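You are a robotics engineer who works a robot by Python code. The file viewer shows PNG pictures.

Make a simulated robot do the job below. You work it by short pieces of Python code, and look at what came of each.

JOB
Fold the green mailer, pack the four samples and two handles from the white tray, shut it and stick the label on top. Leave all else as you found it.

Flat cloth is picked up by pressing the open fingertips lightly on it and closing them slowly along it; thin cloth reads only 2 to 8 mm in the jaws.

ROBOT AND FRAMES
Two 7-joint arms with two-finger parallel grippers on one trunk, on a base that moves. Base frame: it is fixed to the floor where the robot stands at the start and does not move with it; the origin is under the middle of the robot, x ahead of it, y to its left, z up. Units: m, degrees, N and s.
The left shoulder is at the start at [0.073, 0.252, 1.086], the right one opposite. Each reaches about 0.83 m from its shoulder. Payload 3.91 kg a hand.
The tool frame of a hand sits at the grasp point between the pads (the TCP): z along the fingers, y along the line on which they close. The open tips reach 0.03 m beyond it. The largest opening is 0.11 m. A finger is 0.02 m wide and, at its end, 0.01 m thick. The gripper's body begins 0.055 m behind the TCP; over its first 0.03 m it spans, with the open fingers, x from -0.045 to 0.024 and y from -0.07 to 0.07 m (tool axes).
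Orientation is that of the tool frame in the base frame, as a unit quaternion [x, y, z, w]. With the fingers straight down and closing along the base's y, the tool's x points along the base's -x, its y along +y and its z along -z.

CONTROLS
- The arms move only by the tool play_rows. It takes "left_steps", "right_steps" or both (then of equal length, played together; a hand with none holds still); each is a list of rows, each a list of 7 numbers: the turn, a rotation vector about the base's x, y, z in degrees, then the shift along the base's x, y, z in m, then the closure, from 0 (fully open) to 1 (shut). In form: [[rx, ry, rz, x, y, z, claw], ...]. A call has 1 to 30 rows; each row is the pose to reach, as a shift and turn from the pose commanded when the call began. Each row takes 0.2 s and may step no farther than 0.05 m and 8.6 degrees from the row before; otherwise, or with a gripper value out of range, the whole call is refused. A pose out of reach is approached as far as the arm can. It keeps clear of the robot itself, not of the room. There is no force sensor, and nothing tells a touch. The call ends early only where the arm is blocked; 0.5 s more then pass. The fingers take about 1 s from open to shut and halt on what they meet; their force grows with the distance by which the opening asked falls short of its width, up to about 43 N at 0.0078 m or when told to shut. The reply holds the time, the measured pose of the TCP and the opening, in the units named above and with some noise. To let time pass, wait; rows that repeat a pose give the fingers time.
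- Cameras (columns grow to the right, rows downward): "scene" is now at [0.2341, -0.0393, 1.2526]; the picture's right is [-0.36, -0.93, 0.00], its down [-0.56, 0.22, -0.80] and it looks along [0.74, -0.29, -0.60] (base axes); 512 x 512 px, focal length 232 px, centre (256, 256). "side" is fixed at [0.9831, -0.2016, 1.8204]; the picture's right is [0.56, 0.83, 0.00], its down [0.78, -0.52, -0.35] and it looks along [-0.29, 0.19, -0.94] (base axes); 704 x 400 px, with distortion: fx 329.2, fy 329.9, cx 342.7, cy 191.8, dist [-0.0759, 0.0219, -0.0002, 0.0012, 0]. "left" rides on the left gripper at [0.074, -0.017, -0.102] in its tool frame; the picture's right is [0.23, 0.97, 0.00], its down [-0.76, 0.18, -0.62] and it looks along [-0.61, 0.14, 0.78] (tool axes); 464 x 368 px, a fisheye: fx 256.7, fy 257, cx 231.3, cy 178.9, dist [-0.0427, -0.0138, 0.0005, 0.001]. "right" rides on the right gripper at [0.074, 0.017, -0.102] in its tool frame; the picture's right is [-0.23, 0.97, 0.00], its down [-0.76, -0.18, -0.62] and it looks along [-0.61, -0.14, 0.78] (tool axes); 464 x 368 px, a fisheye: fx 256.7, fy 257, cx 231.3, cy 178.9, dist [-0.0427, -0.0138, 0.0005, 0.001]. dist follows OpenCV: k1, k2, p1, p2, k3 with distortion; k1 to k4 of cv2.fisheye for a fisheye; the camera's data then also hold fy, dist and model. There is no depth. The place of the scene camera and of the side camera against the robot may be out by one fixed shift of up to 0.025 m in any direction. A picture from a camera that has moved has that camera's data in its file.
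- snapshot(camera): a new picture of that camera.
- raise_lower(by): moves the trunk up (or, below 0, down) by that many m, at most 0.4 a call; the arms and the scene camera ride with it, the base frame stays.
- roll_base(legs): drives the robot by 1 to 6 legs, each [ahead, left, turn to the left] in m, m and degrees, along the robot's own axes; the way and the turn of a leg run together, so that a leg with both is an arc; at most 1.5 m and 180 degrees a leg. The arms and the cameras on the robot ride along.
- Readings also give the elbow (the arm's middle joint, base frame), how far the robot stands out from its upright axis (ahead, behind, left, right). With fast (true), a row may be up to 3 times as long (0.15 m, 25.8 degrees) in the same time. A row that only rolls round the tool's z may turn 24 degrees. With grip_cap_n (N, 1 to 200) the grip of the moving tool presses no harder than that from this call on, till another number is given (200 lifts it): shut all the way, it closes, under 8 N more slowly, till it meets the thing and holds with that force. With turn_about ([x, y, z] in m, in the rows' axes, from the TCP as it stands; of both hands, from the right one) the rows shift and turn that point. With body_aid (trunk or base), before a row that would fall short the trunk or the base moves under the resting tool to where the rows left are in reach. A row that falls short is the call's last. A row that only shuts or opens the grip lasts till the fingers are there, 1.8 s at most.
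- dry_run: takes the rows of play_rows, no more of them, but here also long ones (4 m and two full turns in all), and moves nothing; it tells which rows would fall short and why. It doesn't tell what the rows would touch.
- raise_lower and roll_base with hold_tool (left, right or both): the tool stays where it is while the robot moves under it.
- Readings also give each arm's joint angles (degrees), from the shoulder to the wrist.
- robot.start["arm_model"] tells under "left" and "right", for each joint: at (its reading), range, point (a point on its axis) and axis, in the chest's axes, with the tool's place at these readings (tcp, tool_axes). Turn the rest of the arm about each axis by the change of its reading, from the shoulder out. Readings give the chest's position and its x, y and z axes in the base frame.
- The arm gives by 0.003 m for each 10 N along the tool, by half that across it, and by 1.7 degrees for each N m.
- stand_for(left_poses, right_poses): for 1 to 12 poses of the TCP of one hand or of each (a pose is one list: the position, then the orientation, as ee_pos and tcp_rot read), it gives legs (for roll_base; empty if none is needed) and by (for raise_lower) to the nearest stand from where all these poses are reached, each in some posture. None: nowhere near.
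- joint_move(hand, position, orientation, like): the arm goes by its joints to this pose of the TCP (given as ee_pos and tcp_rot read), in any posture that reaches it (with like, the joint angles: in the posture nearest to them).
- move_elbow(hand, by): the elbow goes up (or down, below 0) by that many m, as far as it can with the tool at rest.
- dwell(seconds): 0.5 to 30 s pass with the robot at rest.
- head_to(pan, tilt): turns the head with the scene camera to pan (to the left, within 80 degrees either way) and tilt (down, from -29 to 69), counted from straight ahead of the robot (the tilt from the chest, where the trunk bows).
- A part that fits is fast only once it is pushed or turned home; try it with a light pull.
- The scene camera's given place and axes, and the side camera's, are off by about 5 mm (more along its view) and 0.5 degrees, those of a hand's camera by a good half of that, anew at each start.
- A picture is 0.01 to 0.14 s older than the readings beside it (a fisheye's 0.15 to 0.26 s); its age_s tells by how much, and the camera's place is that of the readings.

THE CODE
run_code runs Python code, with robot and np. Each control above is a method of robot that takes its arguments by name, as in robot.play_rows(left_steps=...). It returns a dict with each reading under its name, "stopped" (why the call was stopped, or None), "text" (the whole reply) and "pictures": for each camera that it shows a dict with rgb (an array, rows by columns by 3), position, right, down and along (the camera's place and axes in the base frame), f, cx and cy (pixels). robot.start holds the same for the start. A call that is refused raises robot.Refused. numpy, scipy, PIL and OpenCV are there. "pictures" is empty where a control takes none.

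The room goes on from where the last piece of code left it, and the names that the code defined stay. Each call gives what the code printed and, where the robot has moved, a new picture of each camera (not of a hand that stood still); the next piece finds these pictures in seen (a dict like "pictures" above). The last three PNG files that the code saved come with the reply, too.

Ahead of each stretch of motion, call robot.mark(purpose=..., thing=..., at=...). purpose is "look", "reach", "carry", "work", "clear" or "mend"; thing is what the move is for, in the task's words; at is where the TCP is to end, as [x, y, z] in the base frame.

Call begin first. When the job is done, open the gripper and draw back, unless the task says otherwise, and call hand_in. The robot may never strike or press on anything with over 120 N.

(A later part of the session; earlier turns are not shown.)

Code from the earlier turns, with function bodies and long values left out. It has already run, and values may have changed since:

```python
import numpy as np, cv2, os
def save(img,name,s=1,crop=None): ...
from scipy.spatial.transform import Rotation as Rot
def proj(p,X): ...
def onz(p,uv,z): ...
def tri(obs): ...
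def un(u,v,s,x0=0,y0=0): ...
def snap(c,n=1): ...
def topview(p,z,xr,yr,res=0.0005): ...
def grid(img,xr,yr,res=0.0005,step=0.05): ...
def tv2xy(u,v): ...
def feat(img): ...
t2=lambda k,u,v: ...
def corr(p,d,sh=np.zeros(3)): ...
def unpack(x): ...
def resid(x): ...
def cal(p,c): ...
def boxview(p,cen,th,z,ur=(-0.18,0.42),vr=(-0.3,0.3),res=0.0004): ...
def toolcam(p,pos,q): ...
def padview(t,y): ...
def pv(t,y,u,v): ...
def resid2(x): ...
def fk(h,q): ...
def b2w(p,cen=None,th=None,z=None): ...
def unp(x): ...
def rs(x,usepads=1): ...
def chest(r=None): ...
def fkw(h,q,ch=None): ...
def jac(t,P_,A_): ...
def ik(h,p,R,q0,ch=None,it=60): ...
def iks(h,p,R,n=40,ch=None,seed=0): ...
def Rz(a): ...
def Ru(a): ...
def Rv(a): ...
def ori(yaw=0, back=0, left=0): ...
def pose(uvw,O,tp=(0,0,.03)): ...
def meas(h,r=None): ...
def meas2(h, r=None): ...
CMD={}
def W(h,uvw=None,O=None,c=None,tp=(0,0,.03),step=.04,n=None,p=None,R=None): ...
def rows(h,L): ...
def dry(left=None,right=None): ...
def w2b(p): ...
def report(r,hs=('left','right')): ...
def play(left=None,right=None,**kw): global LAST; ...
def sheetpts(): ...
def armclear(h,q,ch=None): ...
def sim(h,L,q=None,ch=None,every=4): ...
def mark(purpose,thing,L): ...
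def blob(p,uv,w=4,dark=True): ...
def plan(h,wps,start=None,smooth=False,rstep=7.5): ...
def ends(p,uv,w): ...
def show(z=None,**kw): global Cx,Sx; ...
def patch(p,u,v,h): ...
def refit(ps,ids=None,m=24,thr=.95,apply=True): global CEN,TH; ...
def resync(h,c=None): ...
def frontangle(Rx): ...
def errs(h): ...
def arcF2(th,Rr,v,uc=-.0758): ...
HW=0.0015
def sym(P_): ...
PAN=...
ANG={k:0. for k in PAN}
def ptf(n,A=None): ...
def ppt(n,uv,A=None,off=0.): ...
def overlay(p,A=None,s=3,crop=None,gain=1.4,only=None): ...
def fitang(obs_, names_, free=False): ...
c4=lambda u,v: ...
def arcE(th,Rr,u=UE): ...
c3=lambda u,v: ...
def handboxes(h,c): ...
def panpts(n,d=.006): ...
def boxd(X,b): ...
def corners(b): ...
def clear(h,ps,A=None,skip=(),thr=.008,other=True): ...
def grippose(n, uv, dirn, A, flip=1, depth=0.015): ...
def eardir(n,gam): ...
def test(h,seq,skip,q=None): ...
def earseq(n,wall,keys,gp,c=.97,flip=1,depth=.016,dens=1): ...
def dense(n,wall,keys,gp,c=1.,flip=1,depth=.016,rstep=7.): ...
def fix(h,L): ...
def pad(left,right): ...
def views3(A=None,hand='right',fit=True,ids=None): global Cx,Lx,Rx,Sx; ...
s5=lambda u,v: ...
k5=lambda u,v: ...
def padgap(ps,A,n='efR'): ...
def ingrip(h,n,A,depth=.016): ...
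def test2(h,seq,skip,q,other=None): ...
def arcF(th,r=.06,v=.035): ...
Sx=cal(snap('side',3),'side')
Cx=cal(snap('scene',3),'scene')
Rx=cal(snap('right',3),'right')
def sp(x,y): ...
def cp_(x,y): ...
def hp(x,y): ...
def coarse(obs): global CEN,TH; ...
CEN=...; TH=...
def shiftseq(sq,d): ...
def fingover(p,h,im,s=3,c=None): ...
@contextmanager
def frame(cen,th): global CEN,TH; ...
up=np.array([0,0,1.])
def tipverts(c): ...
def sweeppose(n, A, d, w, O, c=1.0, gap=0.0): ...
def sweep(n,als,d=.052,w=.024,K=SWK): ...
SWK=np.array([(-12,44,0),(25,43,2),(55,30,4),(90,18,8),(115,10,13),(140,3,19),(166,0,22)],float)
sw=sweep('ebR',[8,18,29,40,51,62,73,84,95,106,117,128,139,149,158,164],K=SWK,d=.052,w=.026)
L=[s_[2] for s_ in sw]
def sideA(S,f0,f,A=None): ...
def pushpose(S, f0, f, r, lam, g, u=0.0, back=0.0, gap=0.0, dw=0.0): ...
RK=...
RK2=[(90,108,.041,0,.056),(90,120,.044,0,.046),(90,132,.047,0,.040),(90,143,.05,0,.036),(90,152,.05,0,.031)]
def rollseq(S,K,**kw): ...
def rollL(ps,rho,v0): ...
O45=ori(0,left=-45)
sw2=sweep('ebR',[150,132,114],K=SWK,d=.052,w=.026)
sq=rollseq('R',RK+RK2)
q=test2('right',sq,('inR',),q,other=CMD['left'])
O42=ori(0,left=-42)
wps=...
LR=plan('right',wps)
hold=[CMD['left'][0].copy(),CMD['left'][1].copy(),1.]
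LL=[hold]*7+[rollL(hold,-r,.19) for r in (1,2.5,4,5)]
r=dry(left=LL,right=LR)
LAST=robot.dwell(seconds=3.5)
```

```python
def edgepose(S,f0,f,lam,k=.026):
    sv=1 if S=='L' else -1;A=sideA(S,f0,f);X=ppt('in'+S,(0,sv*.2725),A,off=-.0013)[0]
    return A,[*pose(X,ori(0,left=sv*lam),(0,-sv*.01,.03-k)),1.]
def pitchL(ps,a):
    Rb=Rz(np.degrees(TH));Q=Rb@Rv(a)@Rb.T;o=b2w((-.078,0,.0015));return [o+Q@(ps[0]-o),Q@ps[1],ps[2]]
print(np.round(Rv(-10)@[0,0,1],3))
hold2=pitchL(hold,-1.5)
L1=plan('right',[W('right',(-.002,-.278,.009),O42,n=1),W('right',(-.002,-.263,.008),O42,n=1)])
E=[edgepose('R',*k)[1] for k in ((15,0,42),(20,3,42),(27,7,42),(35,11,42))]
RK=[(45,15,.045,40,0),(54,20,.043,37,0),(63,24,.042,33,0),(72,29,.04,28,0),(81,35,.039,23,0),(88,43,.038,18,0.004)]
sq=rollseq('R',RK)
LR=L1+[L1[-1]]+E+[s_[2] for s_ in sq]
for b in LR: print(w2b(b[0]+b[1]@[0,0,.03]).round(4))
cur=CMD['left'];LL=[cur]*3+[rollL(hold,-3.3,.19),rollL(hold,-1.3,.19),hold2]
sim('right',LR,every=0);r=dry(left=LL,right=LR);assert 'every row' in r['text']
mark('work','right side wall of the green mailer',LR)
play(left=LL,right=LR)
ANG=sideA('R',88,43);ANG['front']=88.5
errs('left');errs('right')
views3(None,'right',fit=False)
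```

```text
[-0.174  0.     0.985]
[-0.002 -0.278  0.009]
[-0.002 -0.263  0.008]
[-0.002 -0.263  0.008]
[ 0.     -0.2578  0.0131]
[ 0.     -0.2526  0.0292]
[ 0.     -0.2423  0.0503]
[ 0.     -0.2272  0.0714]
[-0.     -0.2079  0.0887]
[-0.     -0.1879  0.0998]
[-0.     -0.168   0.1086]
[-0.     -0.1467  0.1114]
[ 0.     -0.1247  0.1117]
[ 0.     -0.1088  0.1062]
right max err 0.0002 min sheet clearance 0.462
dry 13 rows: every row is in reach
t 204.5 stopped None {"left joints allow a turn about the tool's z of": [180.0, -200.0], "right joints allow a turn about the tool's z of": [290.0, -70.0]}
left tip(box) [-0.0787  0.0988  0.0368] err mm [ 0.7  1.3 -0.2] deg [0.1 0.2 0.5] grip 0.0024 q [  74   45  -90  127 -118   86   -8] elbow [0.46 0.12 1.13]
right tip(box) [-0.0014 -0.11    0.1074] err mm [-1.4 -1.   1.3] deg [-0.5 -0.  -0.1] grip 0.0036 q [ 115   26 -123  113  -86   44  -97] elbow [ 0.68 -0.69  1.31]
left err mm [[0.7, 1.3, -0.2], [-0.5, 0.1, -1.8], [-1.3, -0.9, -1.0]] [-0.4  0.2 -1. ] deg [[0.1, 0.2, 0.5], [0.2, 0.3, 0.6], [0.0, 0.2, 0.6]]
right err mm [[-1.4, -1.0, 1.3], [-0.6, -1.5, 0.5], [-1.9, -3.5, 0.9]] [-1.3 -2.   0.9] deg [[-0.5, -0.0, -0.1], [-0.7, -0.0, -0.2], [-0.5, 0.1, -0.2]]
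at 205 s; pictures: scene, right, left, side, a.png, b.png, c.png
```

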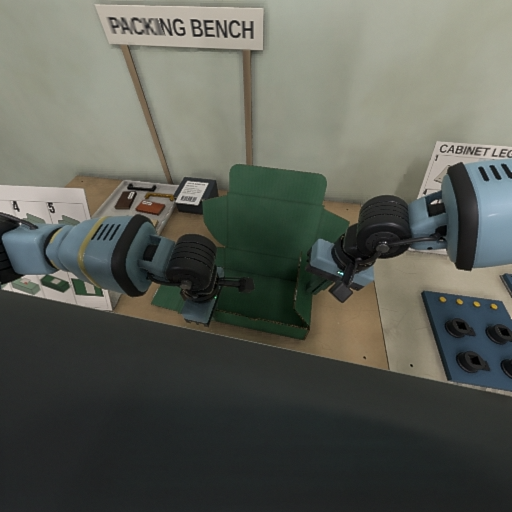

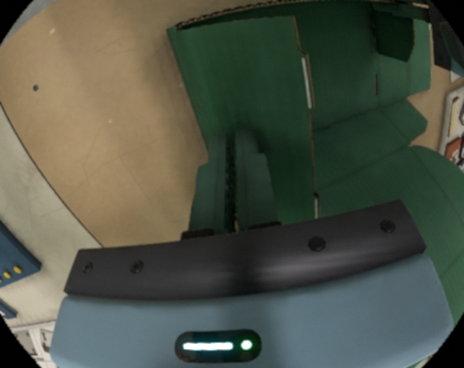

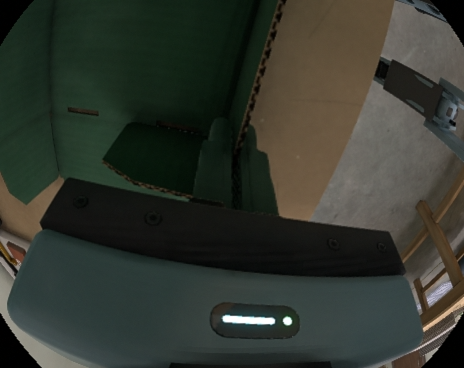

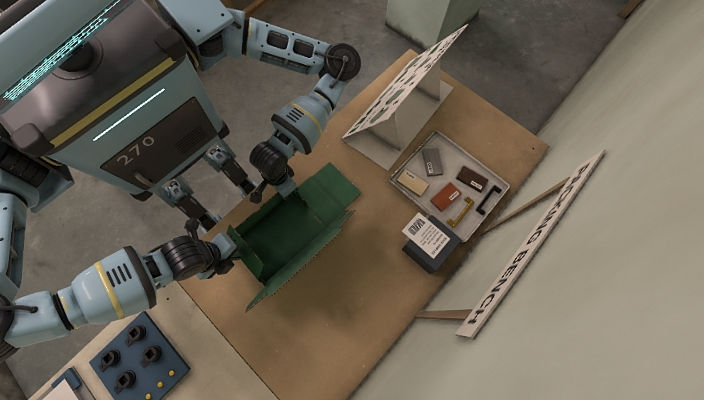

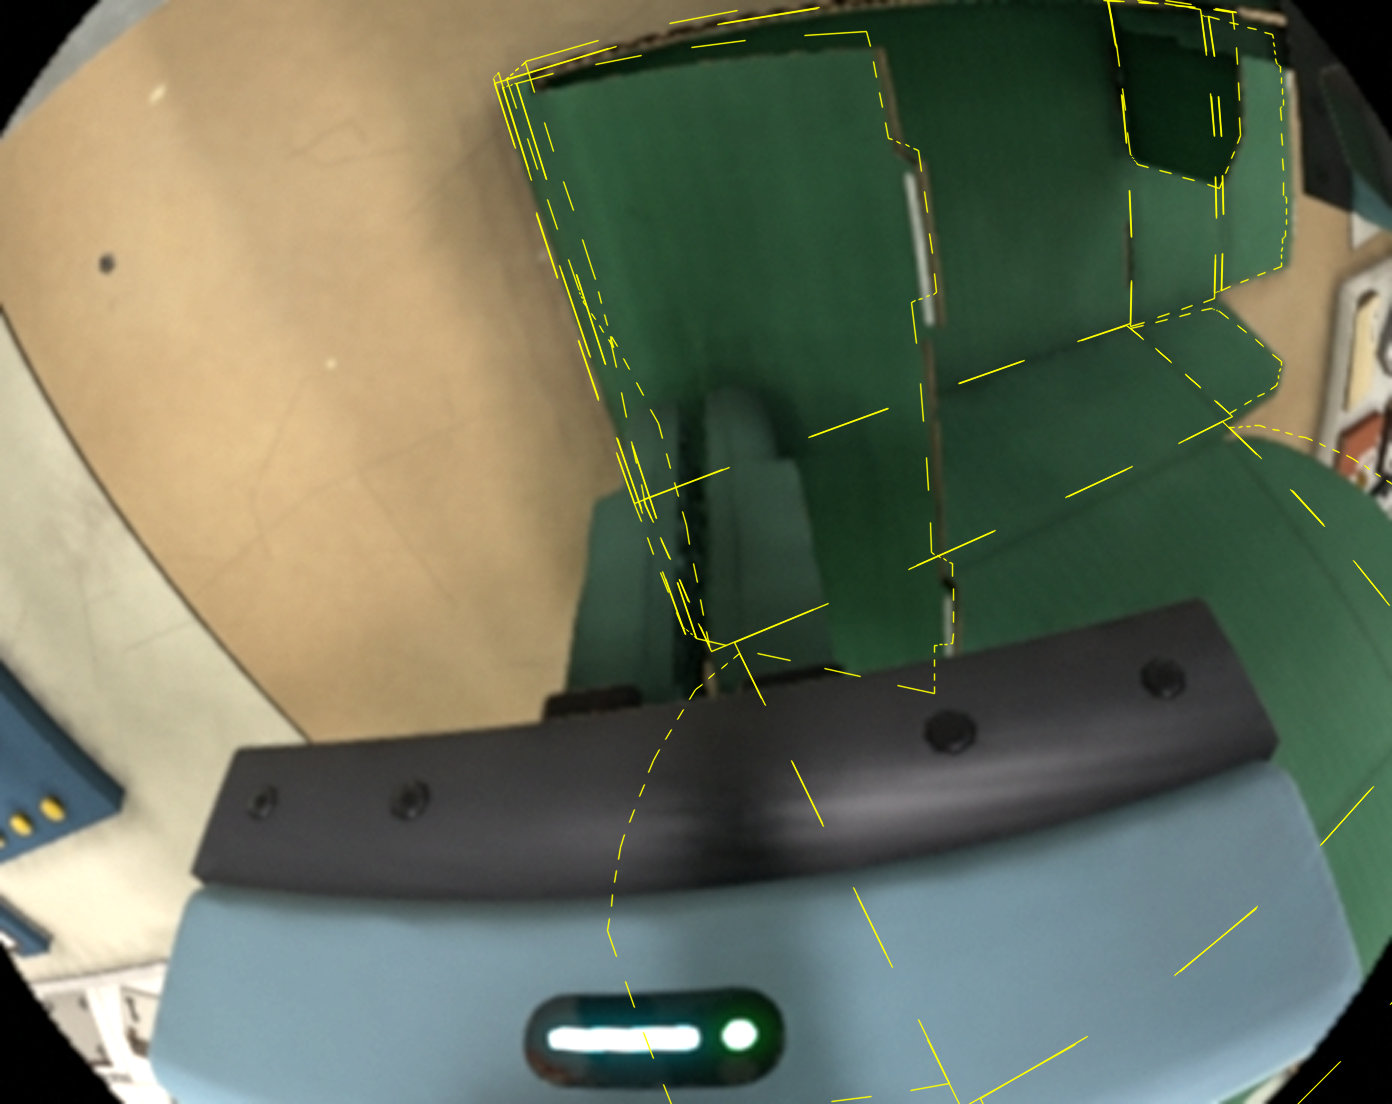

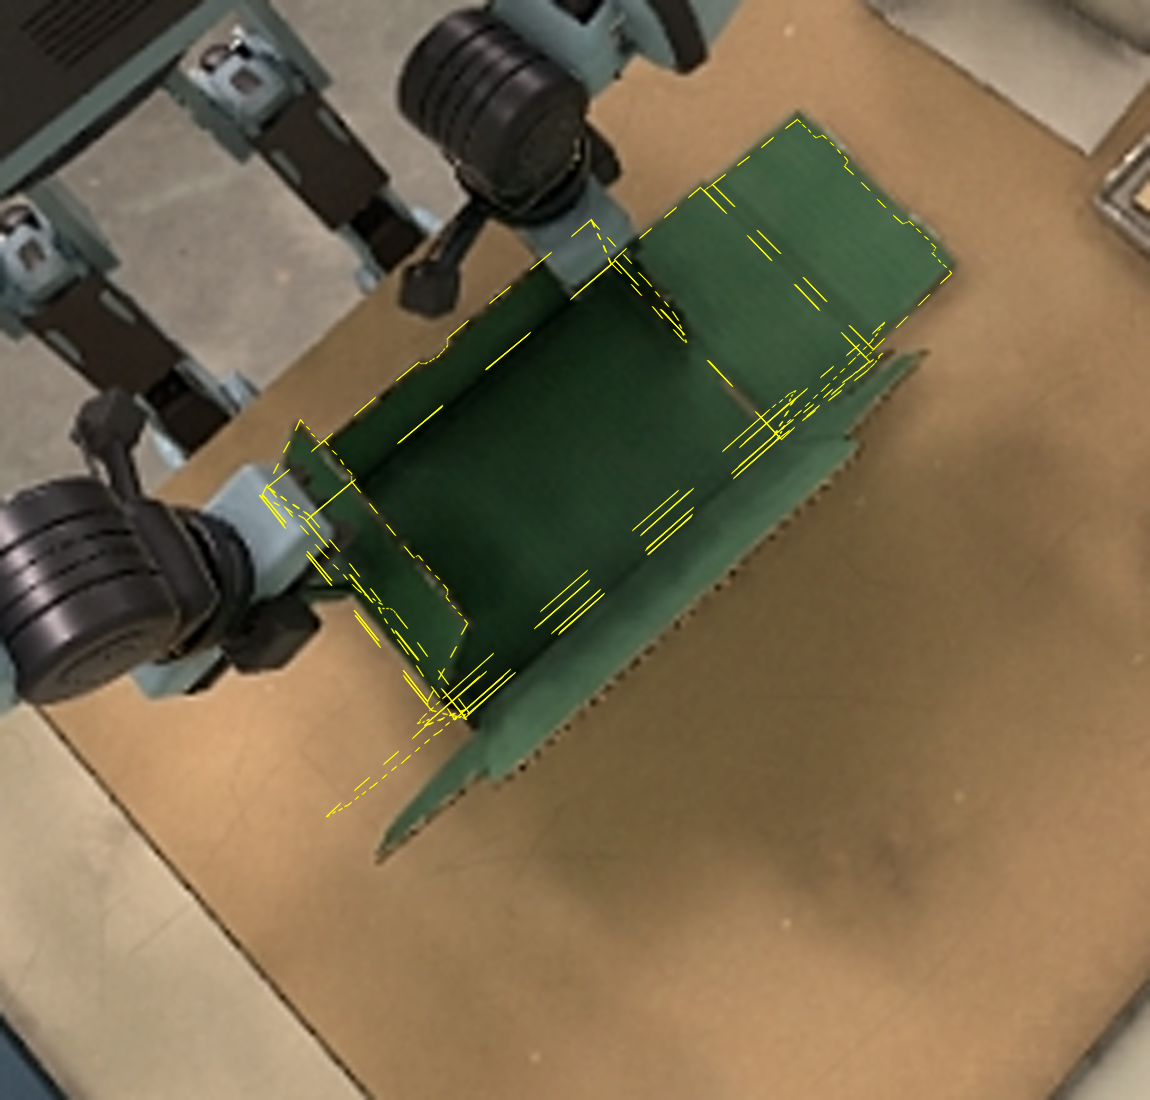

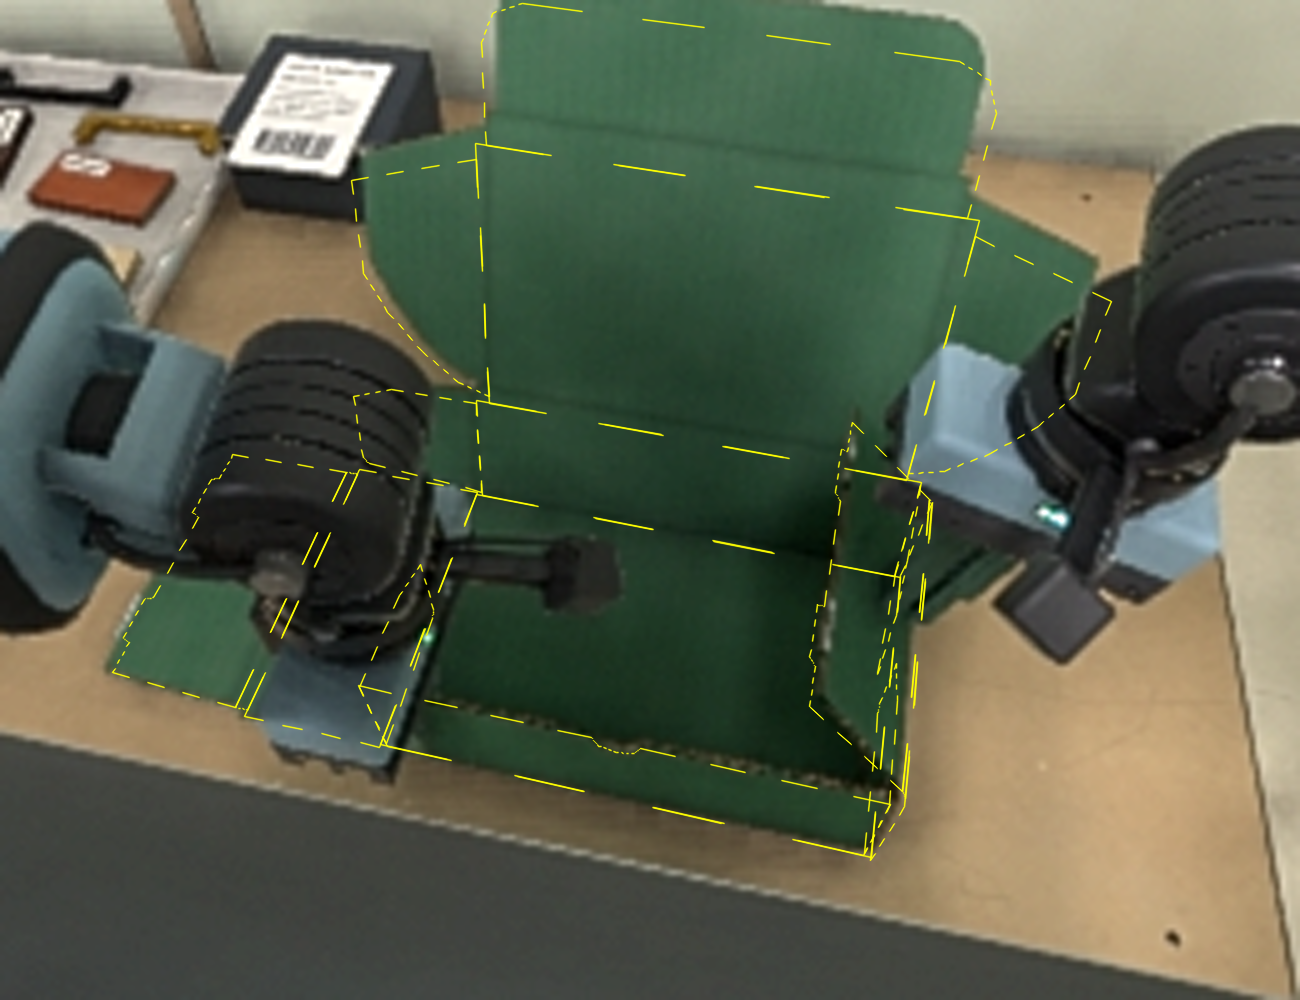

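```python
def ptf(n,A=None):
    A=ANG if A is None else A;par,o,ax,_=PAN[n]
    if par is None:
        R=Ru(A.get('roll',0))@Rv(A.get('pitch',0));return R,np.array([0,0,A.get('dz',0)*1e-3])
    Rp,tp=ptf(par,A);o=np.array([*o,HW]);R=Rot.from_rotvec(np.radians(A[n])*np.array([*ax,0.])).as_matrix()
    return Rp@R,Rp@(o-R@o)+tp
ANG.update(roll=0.,pitch=0.,dz=0.)
ob=[(Cx,'dustR',(.275,-.1745),cp_(1098,259)),(Cx,'dustL',(.275,.1745),cp_(361,156)),(Sx,'dustR',(.275,-.1745),sp(377,863)),(Sx,'dustL',(.275,.1745),sp(928,349)),
    (Cx,'lid',(.304,-.1115),cp_(968,177)),(Cx,'lid',(.304,.1115),cp_(488,114)),(Cx,'base',(-.078,-.1225),cp_(873,848)),(Cx,'front',(-.1505,-.119),cp_(890,790)),(Sx,'base',(.041,.1155),sp(738,398)),(Rx,'front',(-.1505,-.119),hp(503,84)),(Rx,'base',(.078,.1225),hp(1133,325)),(Rx,'back',(.1505,.119),hp(1233,428))]
x=fitang(ob,['back','lid','roll','pitch','dz'],free=True)
Lx=cal(snap('left',2),'left')
A=dict(ANG);A.update(zip(['back','lid','roll','pitch','dz'],x))
with frame(CEN+x[5:7]/1e3,np.degrees(TH+x[7]/100)):
    save(overlay(Rx,A,gain=2.2),'a.png');save(overlay(Lx,A,gain=2.5),'b.png');save(overlay(Cx,A,s=9,crop=(260,220,380,350),gain=2.2),'c.png')
```

```text
{'back': np.float64(70.7), 'lid': np.float64(-2.7), 'roll': np.float64(-0.0), 'pitch': np.float64(-3.6), 'dz': np.float64(-3.3)} [ 4.5 -0.6  3.4] res [ 0.1 -0.9  0.3  0.3  0.2  0.9 -2.   0.3  0.7 -0.2 -0.3  0.2  0.9 -0.3  1.3  2.8 -1.4  0.8  2.   0.3  0.4 -0.4 -0.3 -0.1  0.5 -0.1  0.3]
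at 205 s; pictures: a.png, b.png, c.png
```

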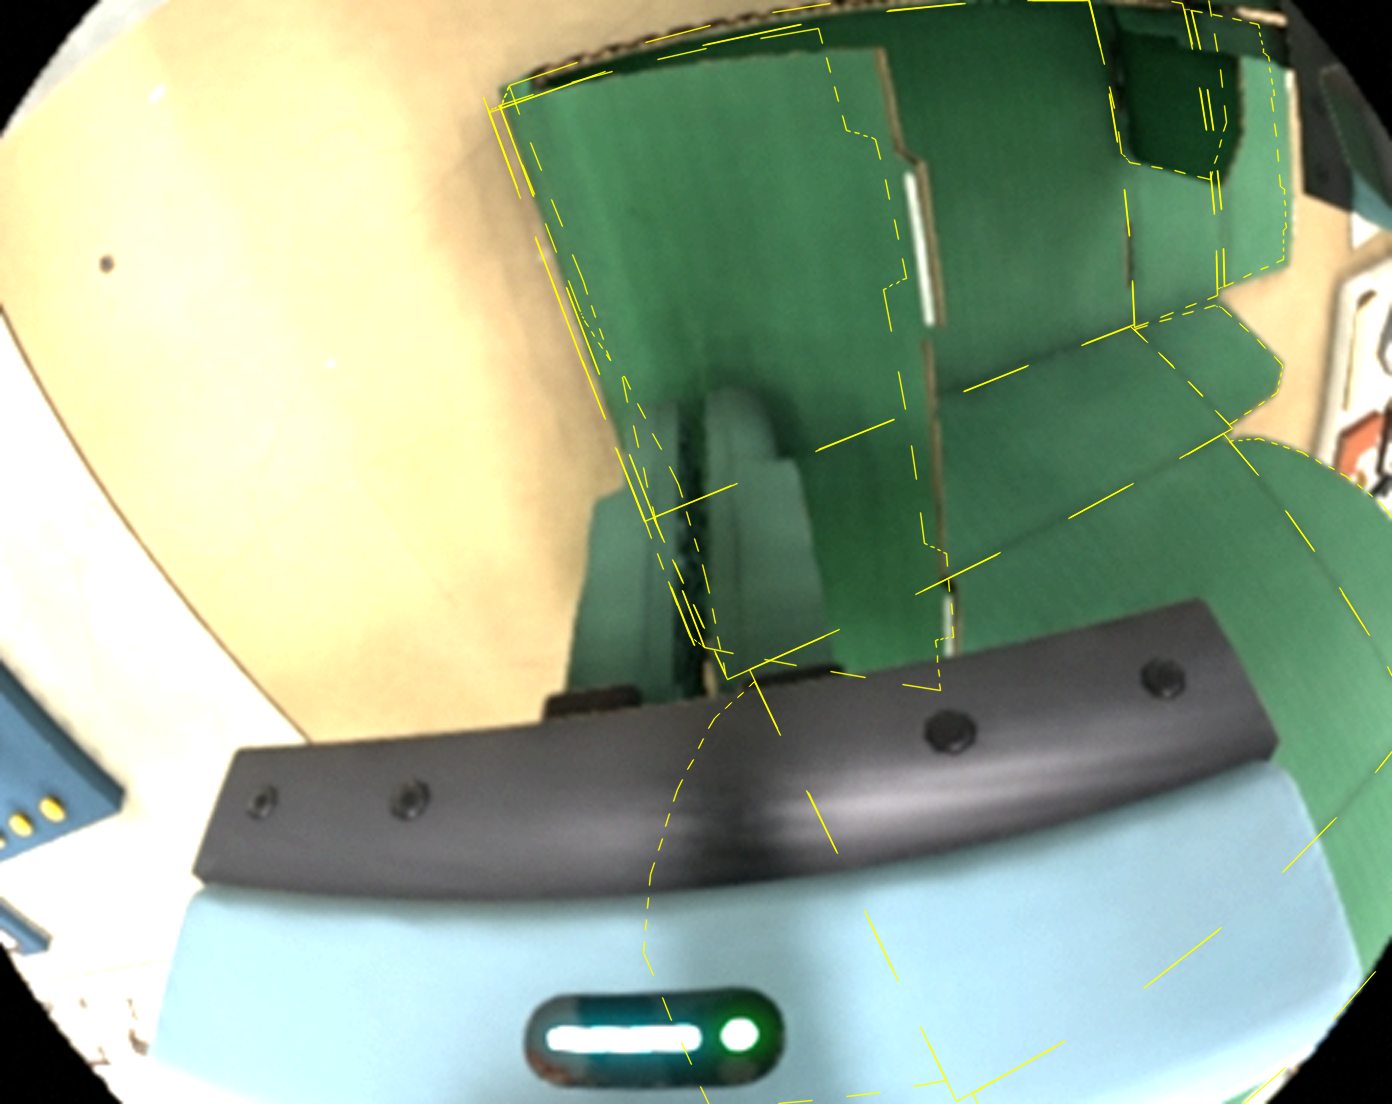

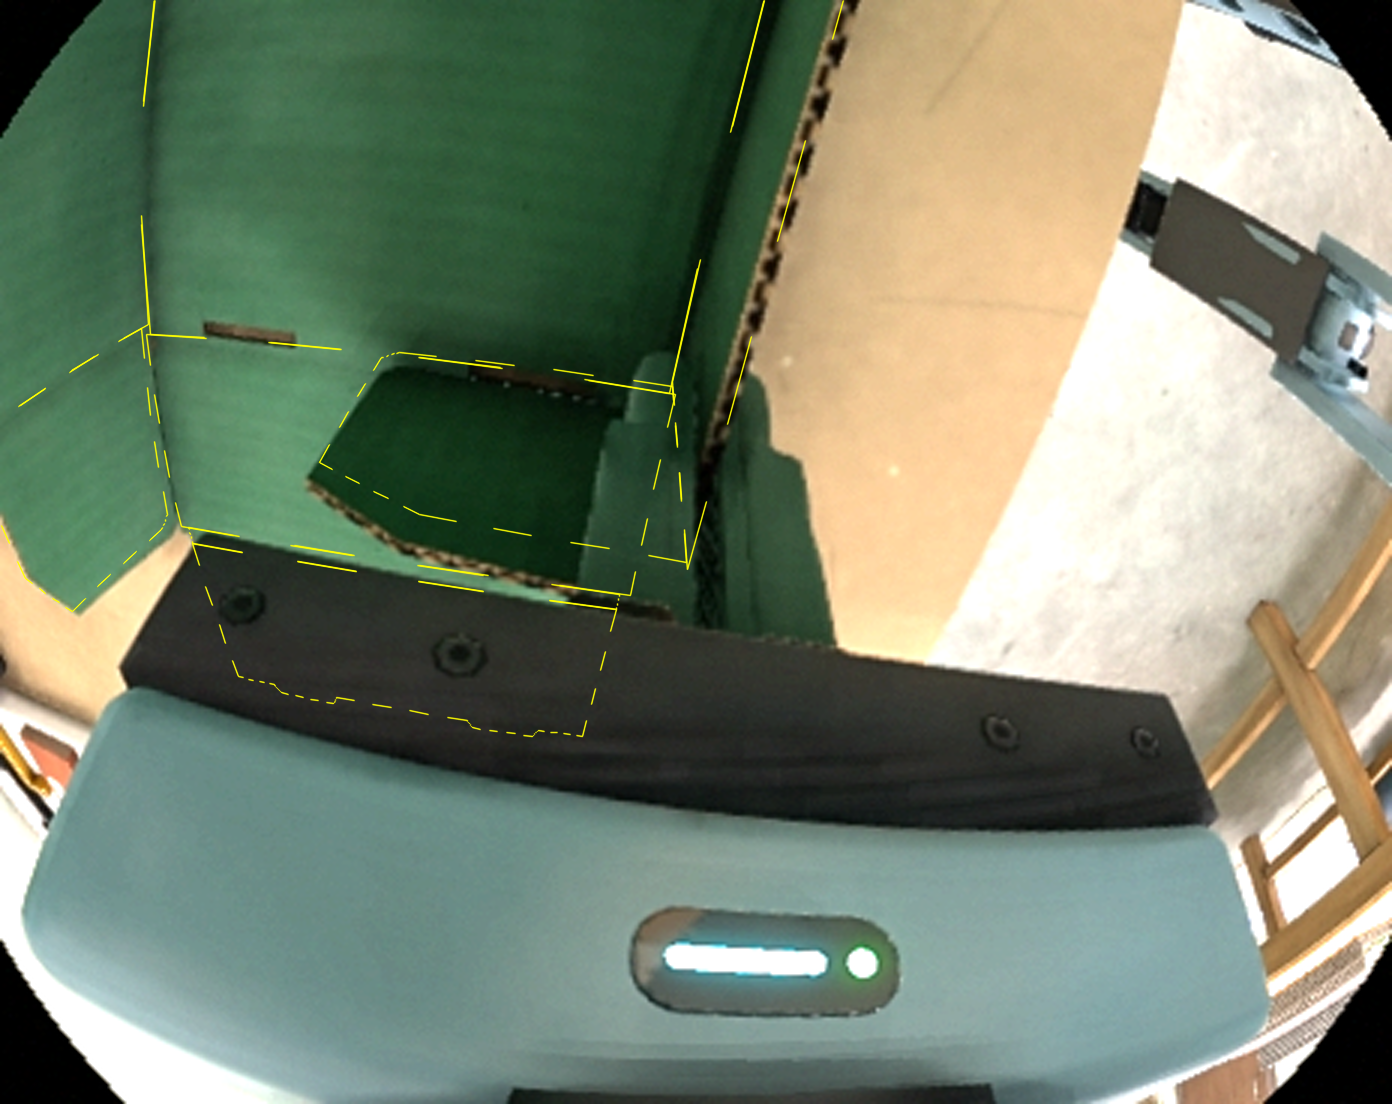

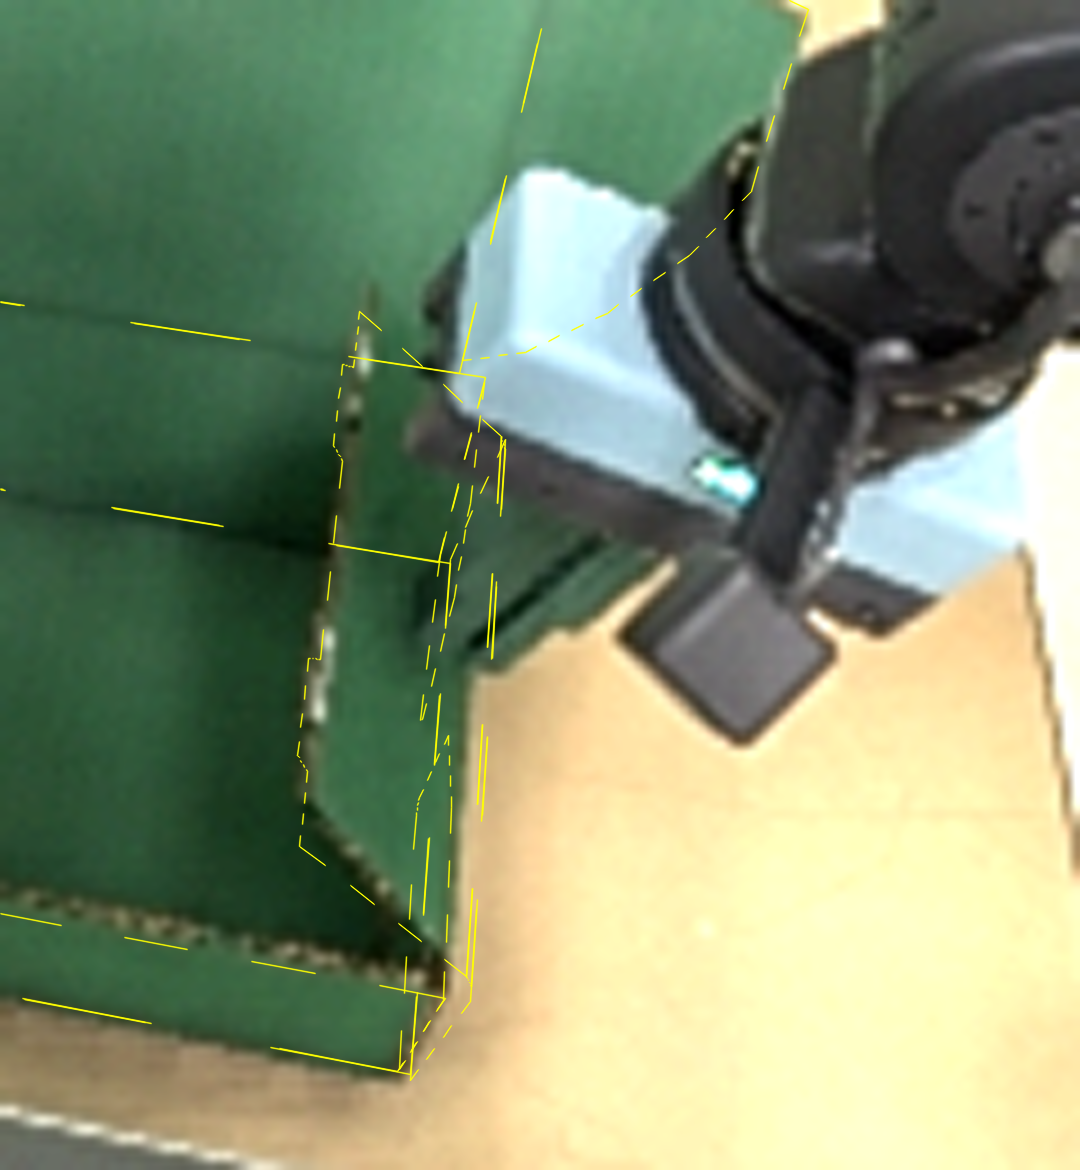

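```python
ANG.update(back=72,lid=-1,roll=0.,pitch=0.,dz=0.)
def pushC(S,f,r,yo,dw=0.,u=0.):
    # straddle: inner pad on the inner wall at r, outer pad at yo from the middle of the box
    sv=1 if S=='L' else -1;A=sideA(S,90,f);R,t=ptf('in'+S,A);X=ppt('in'+S,(u,sv*(.202+r)),A,off=-.0013)[0]
    g=yo-abs(X[1]);return ((90,f),A,[*pose(X+[0,0,dw],ori(0),(0,-sv*g/2,.03)),1-g/.11])
sq=rollseq('R',[(90,56,.038,12,.02),(90,69,.038,6,.04),(90,82,.038,1,.054),(90,94,.039,0,.058)])
LR=[s_[2] for s_ in sq]
mark('work','right inner wall of the green mailer',LR)
play(right=LR)
ANG=sideA('R',90,94)
errs('left');errs('right')
views3(None,'right',fit=False)
```

```text
t 205.8 stopped None {"right joints allow a turn about the tool's z of": [270.0, -80.0]}
left tip(box) [-0.0805  0.1027  0.0366] err mm [-1.2  5.  -0.4] deg [0.4 0.  1.4] grip 0.0026 q [  74   45  -90  127 -118   86   -7] elbow [0.46 0.13 1.13]
right tip(box) [ 0.0023 -0.1116  0.0834] err mm [ 2.  -4.1  6. ] deg [-0.3 -0.6 -0.7] grip 0.0565 q [ 115   13 -125  105  -84   56  -92] elbow [ 0.69 -0.62  1.31]
left err mm [[-1.2, 5.0, -0.4], [-2.3, 5.4, -0.4], [-2.1, 4.8, -1.1]] [-1.9  5.1 -0.6] deg [[0.4, 0.0, 1.4], [0.3, 0.0, 1.4], [0.2, -0.0, 1.5]]
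right err mm [[2.0, -4.1, 6.0], [1.6, -3.6, 6.4], [0.1, -4.5, 6.3]] [ 1.3 -4.1  6.2] deg [[-0.3, -0.6, -0.7], [-0.4, -0.6, -0.7], [-0.3, -0.4, -0.6]]
at 206 s; pictures: scene, right, left, side, a.png, b.png, c.png
```

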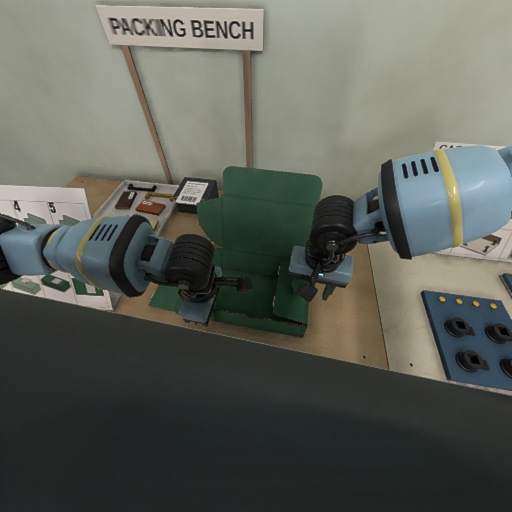

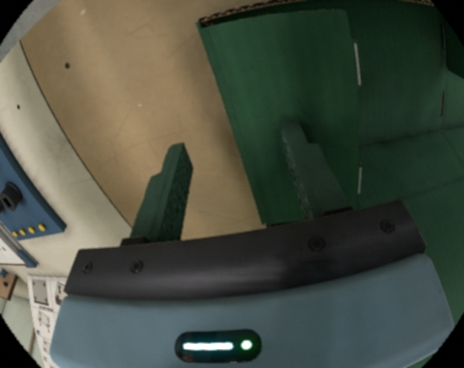

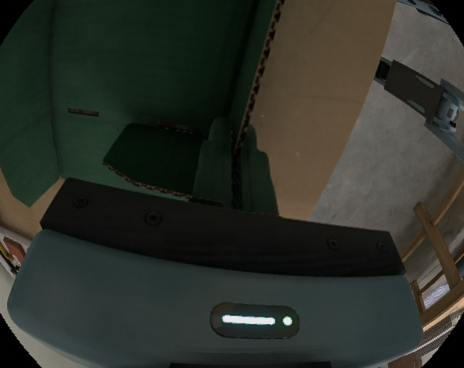

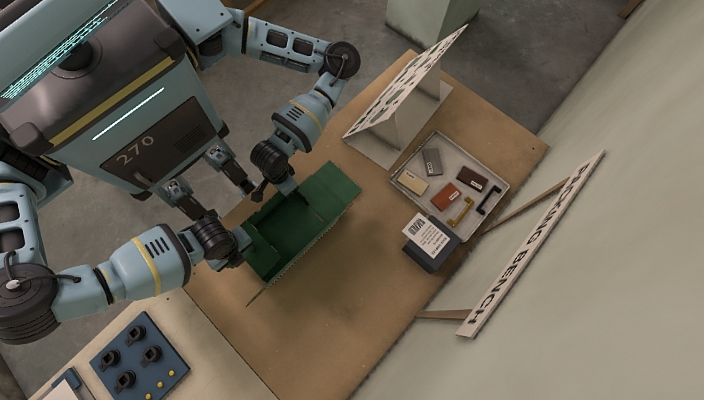

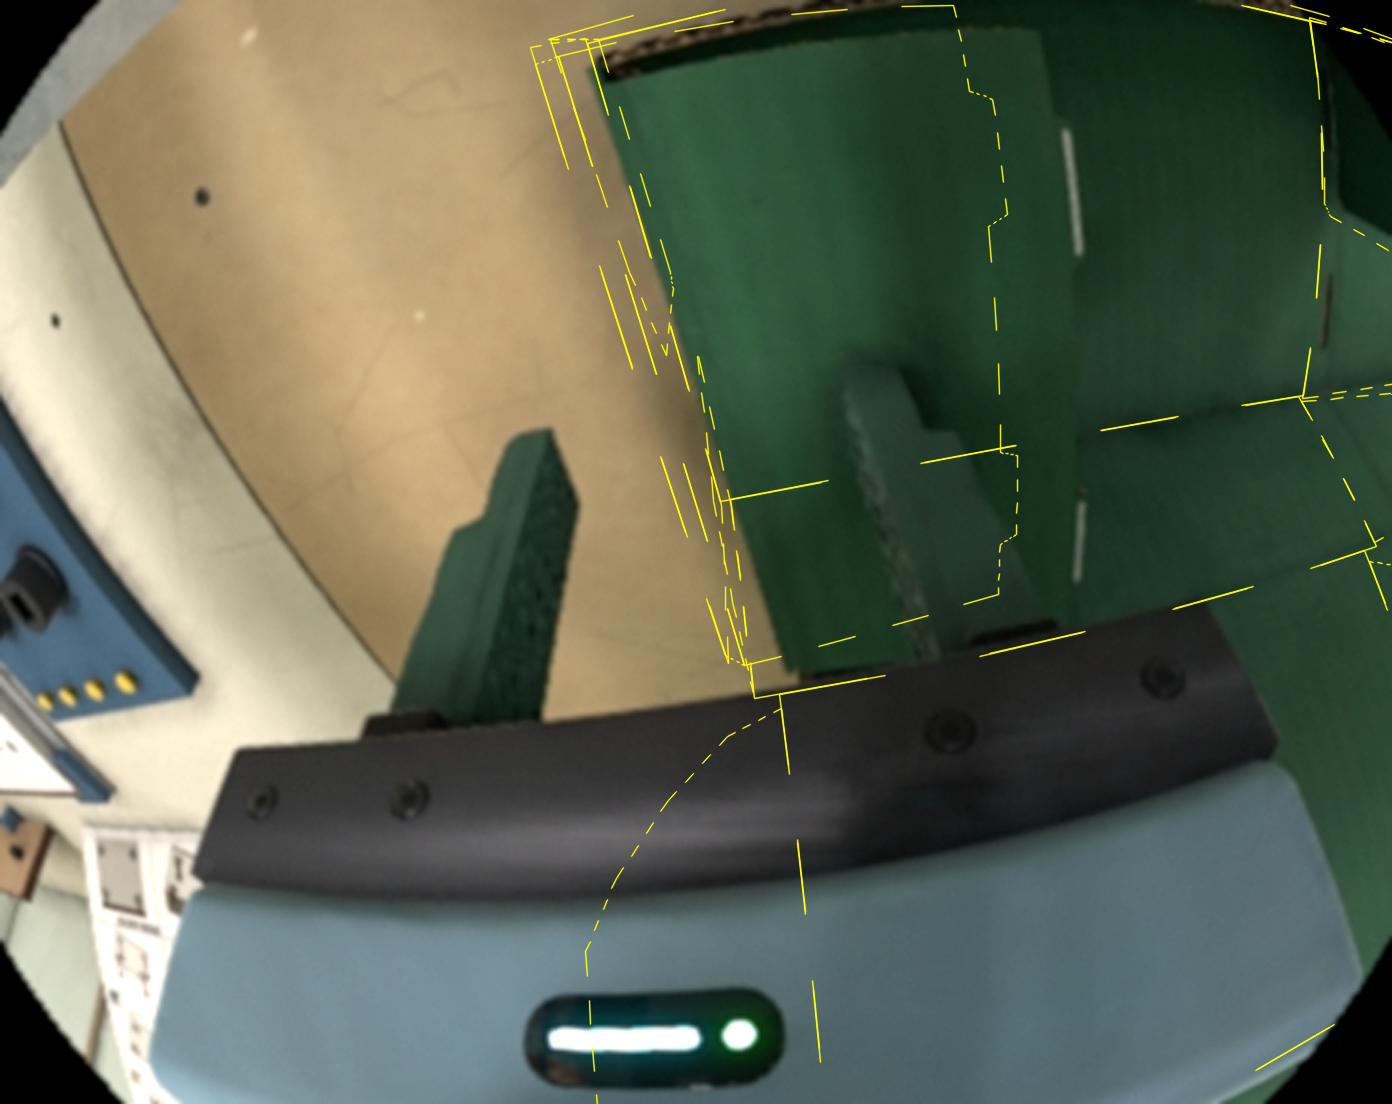

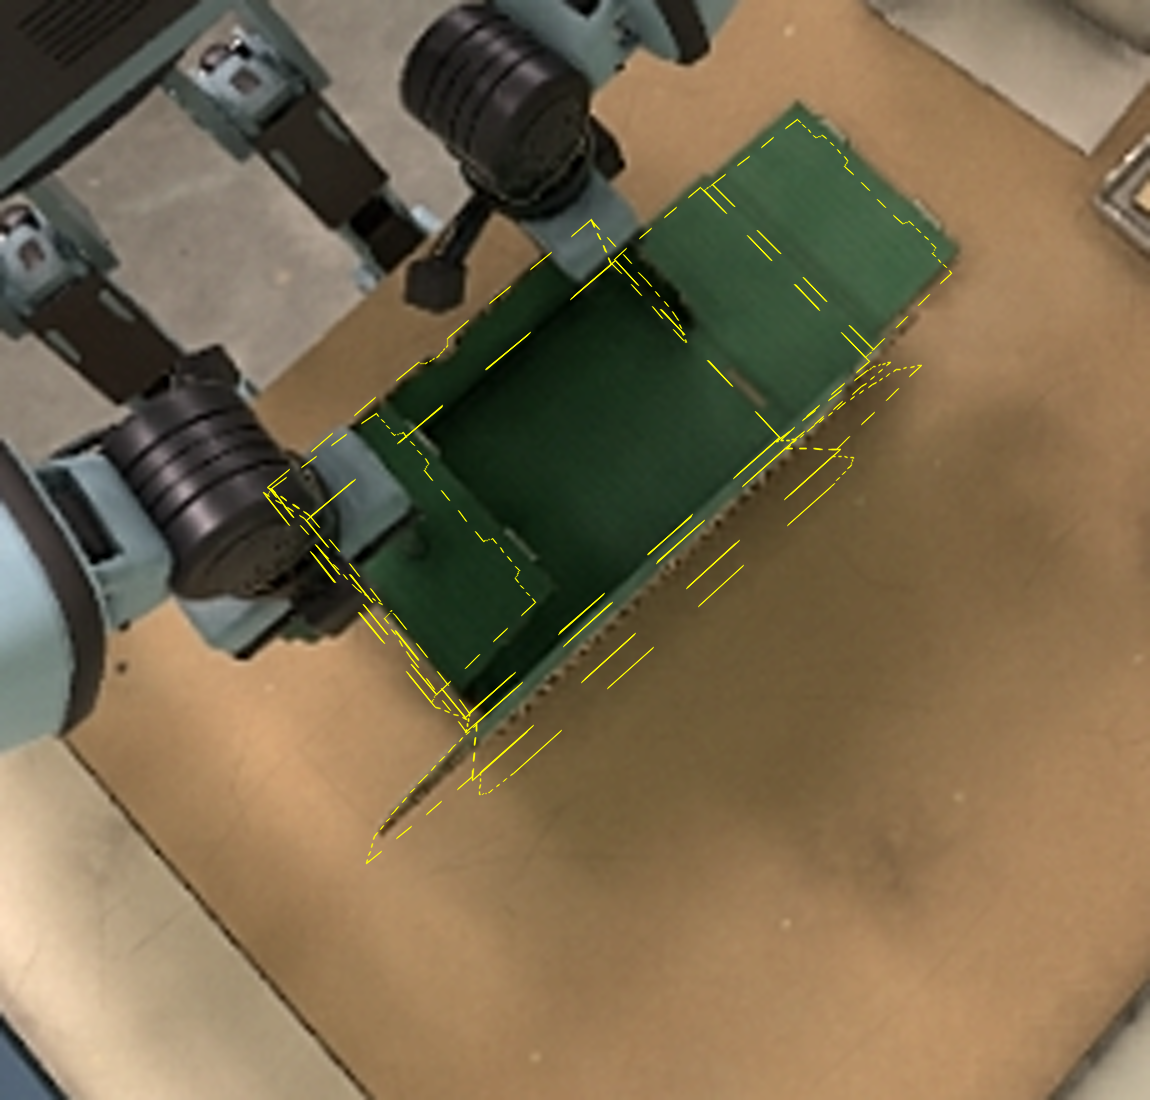

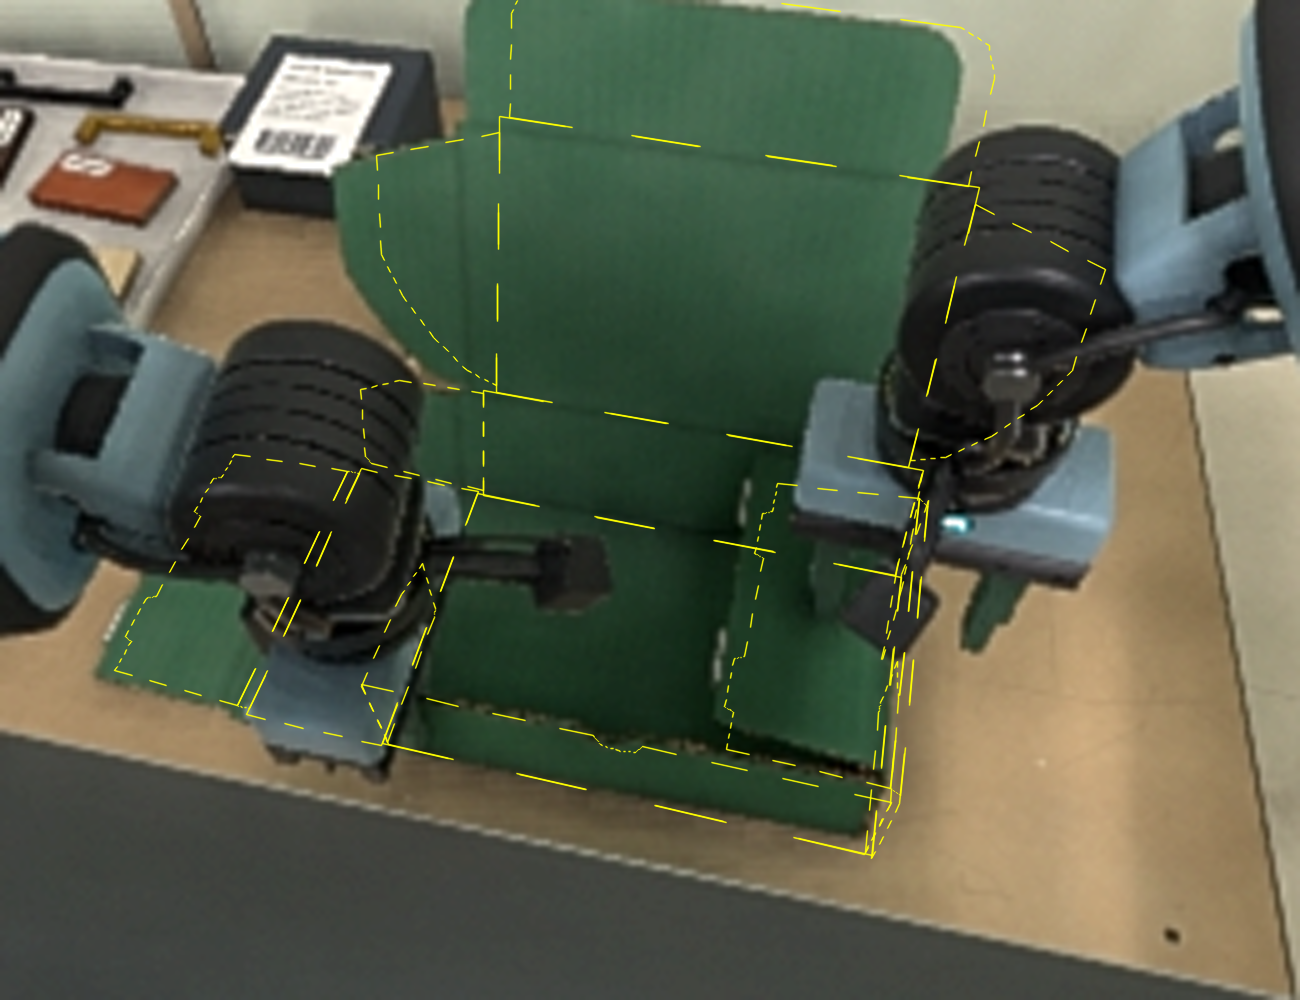

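```python
Lx=cal(snap('left',2),'left')
ob=[(Cx,'dustL',(.275,.1745),cp_(332,174)),(Sx,'dustR',(.275,-.1745),sp(380,832)),(Cx,'lid',(.304,.1115),cp_(455,123)),
    (Cx,'base',(-.078,-.1225),cp_(864,836)),(Sx,'base',(.041,.1155),sp(746,385)),(Sx,'inL',(-.0725,.2725),sp(798,101)),(Sx,'inL',(.0725,.2725),sp(961,248)),(Cx,'inL',(-.0725,.2725),cp_(96,676)),
    (Rx,'outR',(-.0795,-.195),hp(588,68)),(Rx,'inR',(-.0725,-.2725),hp(1038,30)),(Rx,'inR',(-.041,-.276),hp(1073,192)),(Rx,'inR',(.041,-.276),hp(1080,540)),(Rx,'spR',(.076,-.195),hp(786,668)),(Rx,'base',(.041,.1155),hp(1327,312)),
    (Sx,'inR',(.0725,-.2725),sp(553,584)),(Cx,'inR',(-.041,-.276),cp_(720,655)),(Cx,'inR',(.041,-.276),cp_(744,503))]
nm=['back','outR','spR','inR','roll']
x=fitang(ob,nm,free=True)
A=dict(ANG);A.update(zip(nm,x))
with frame(CEN+x[5:7]/1e3,np.degrees(TH+x[7]/100)):
    print(CEN,np.degrees(TH))
    save(overlay(Rx,A,gain=2.2),'a.png');save(overlay(Sx,A,s=9,crop=(205,200,335,320),gain=2.2),'b.png');save(overlay(Cx,A,s=9,crop=(240,220,360,350),gain=2.2),'c.png')
```

```text
{'back': np.float64(76.6), 'outR': np.float64(91.0), 'spR': np.float64(47.3), 'inR': np.float64(34.2), 'roll': np.float64(0.0)} [ 1.4 11.   3.7] res [-0.2 -1.3  0.4 -0.5 -0.1  0.7 -1.5 -0.1 -0.4  0.4  0.2  0.8 -0.5  0.7 -0.4  0.6  0.5  0.2 -2.1 -0.1  1.1  0.9  0.6  0.1 -0.9 -1.4 -1.5 -0.5  0.5  0.5 -1.4
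 -0.3 -1.2  0.2  0.1  1.1  0.4]
[ 0.6761 -0.2354] 10.516737214828126
at 206 s; pictures: a.png, b.png, c.png
```

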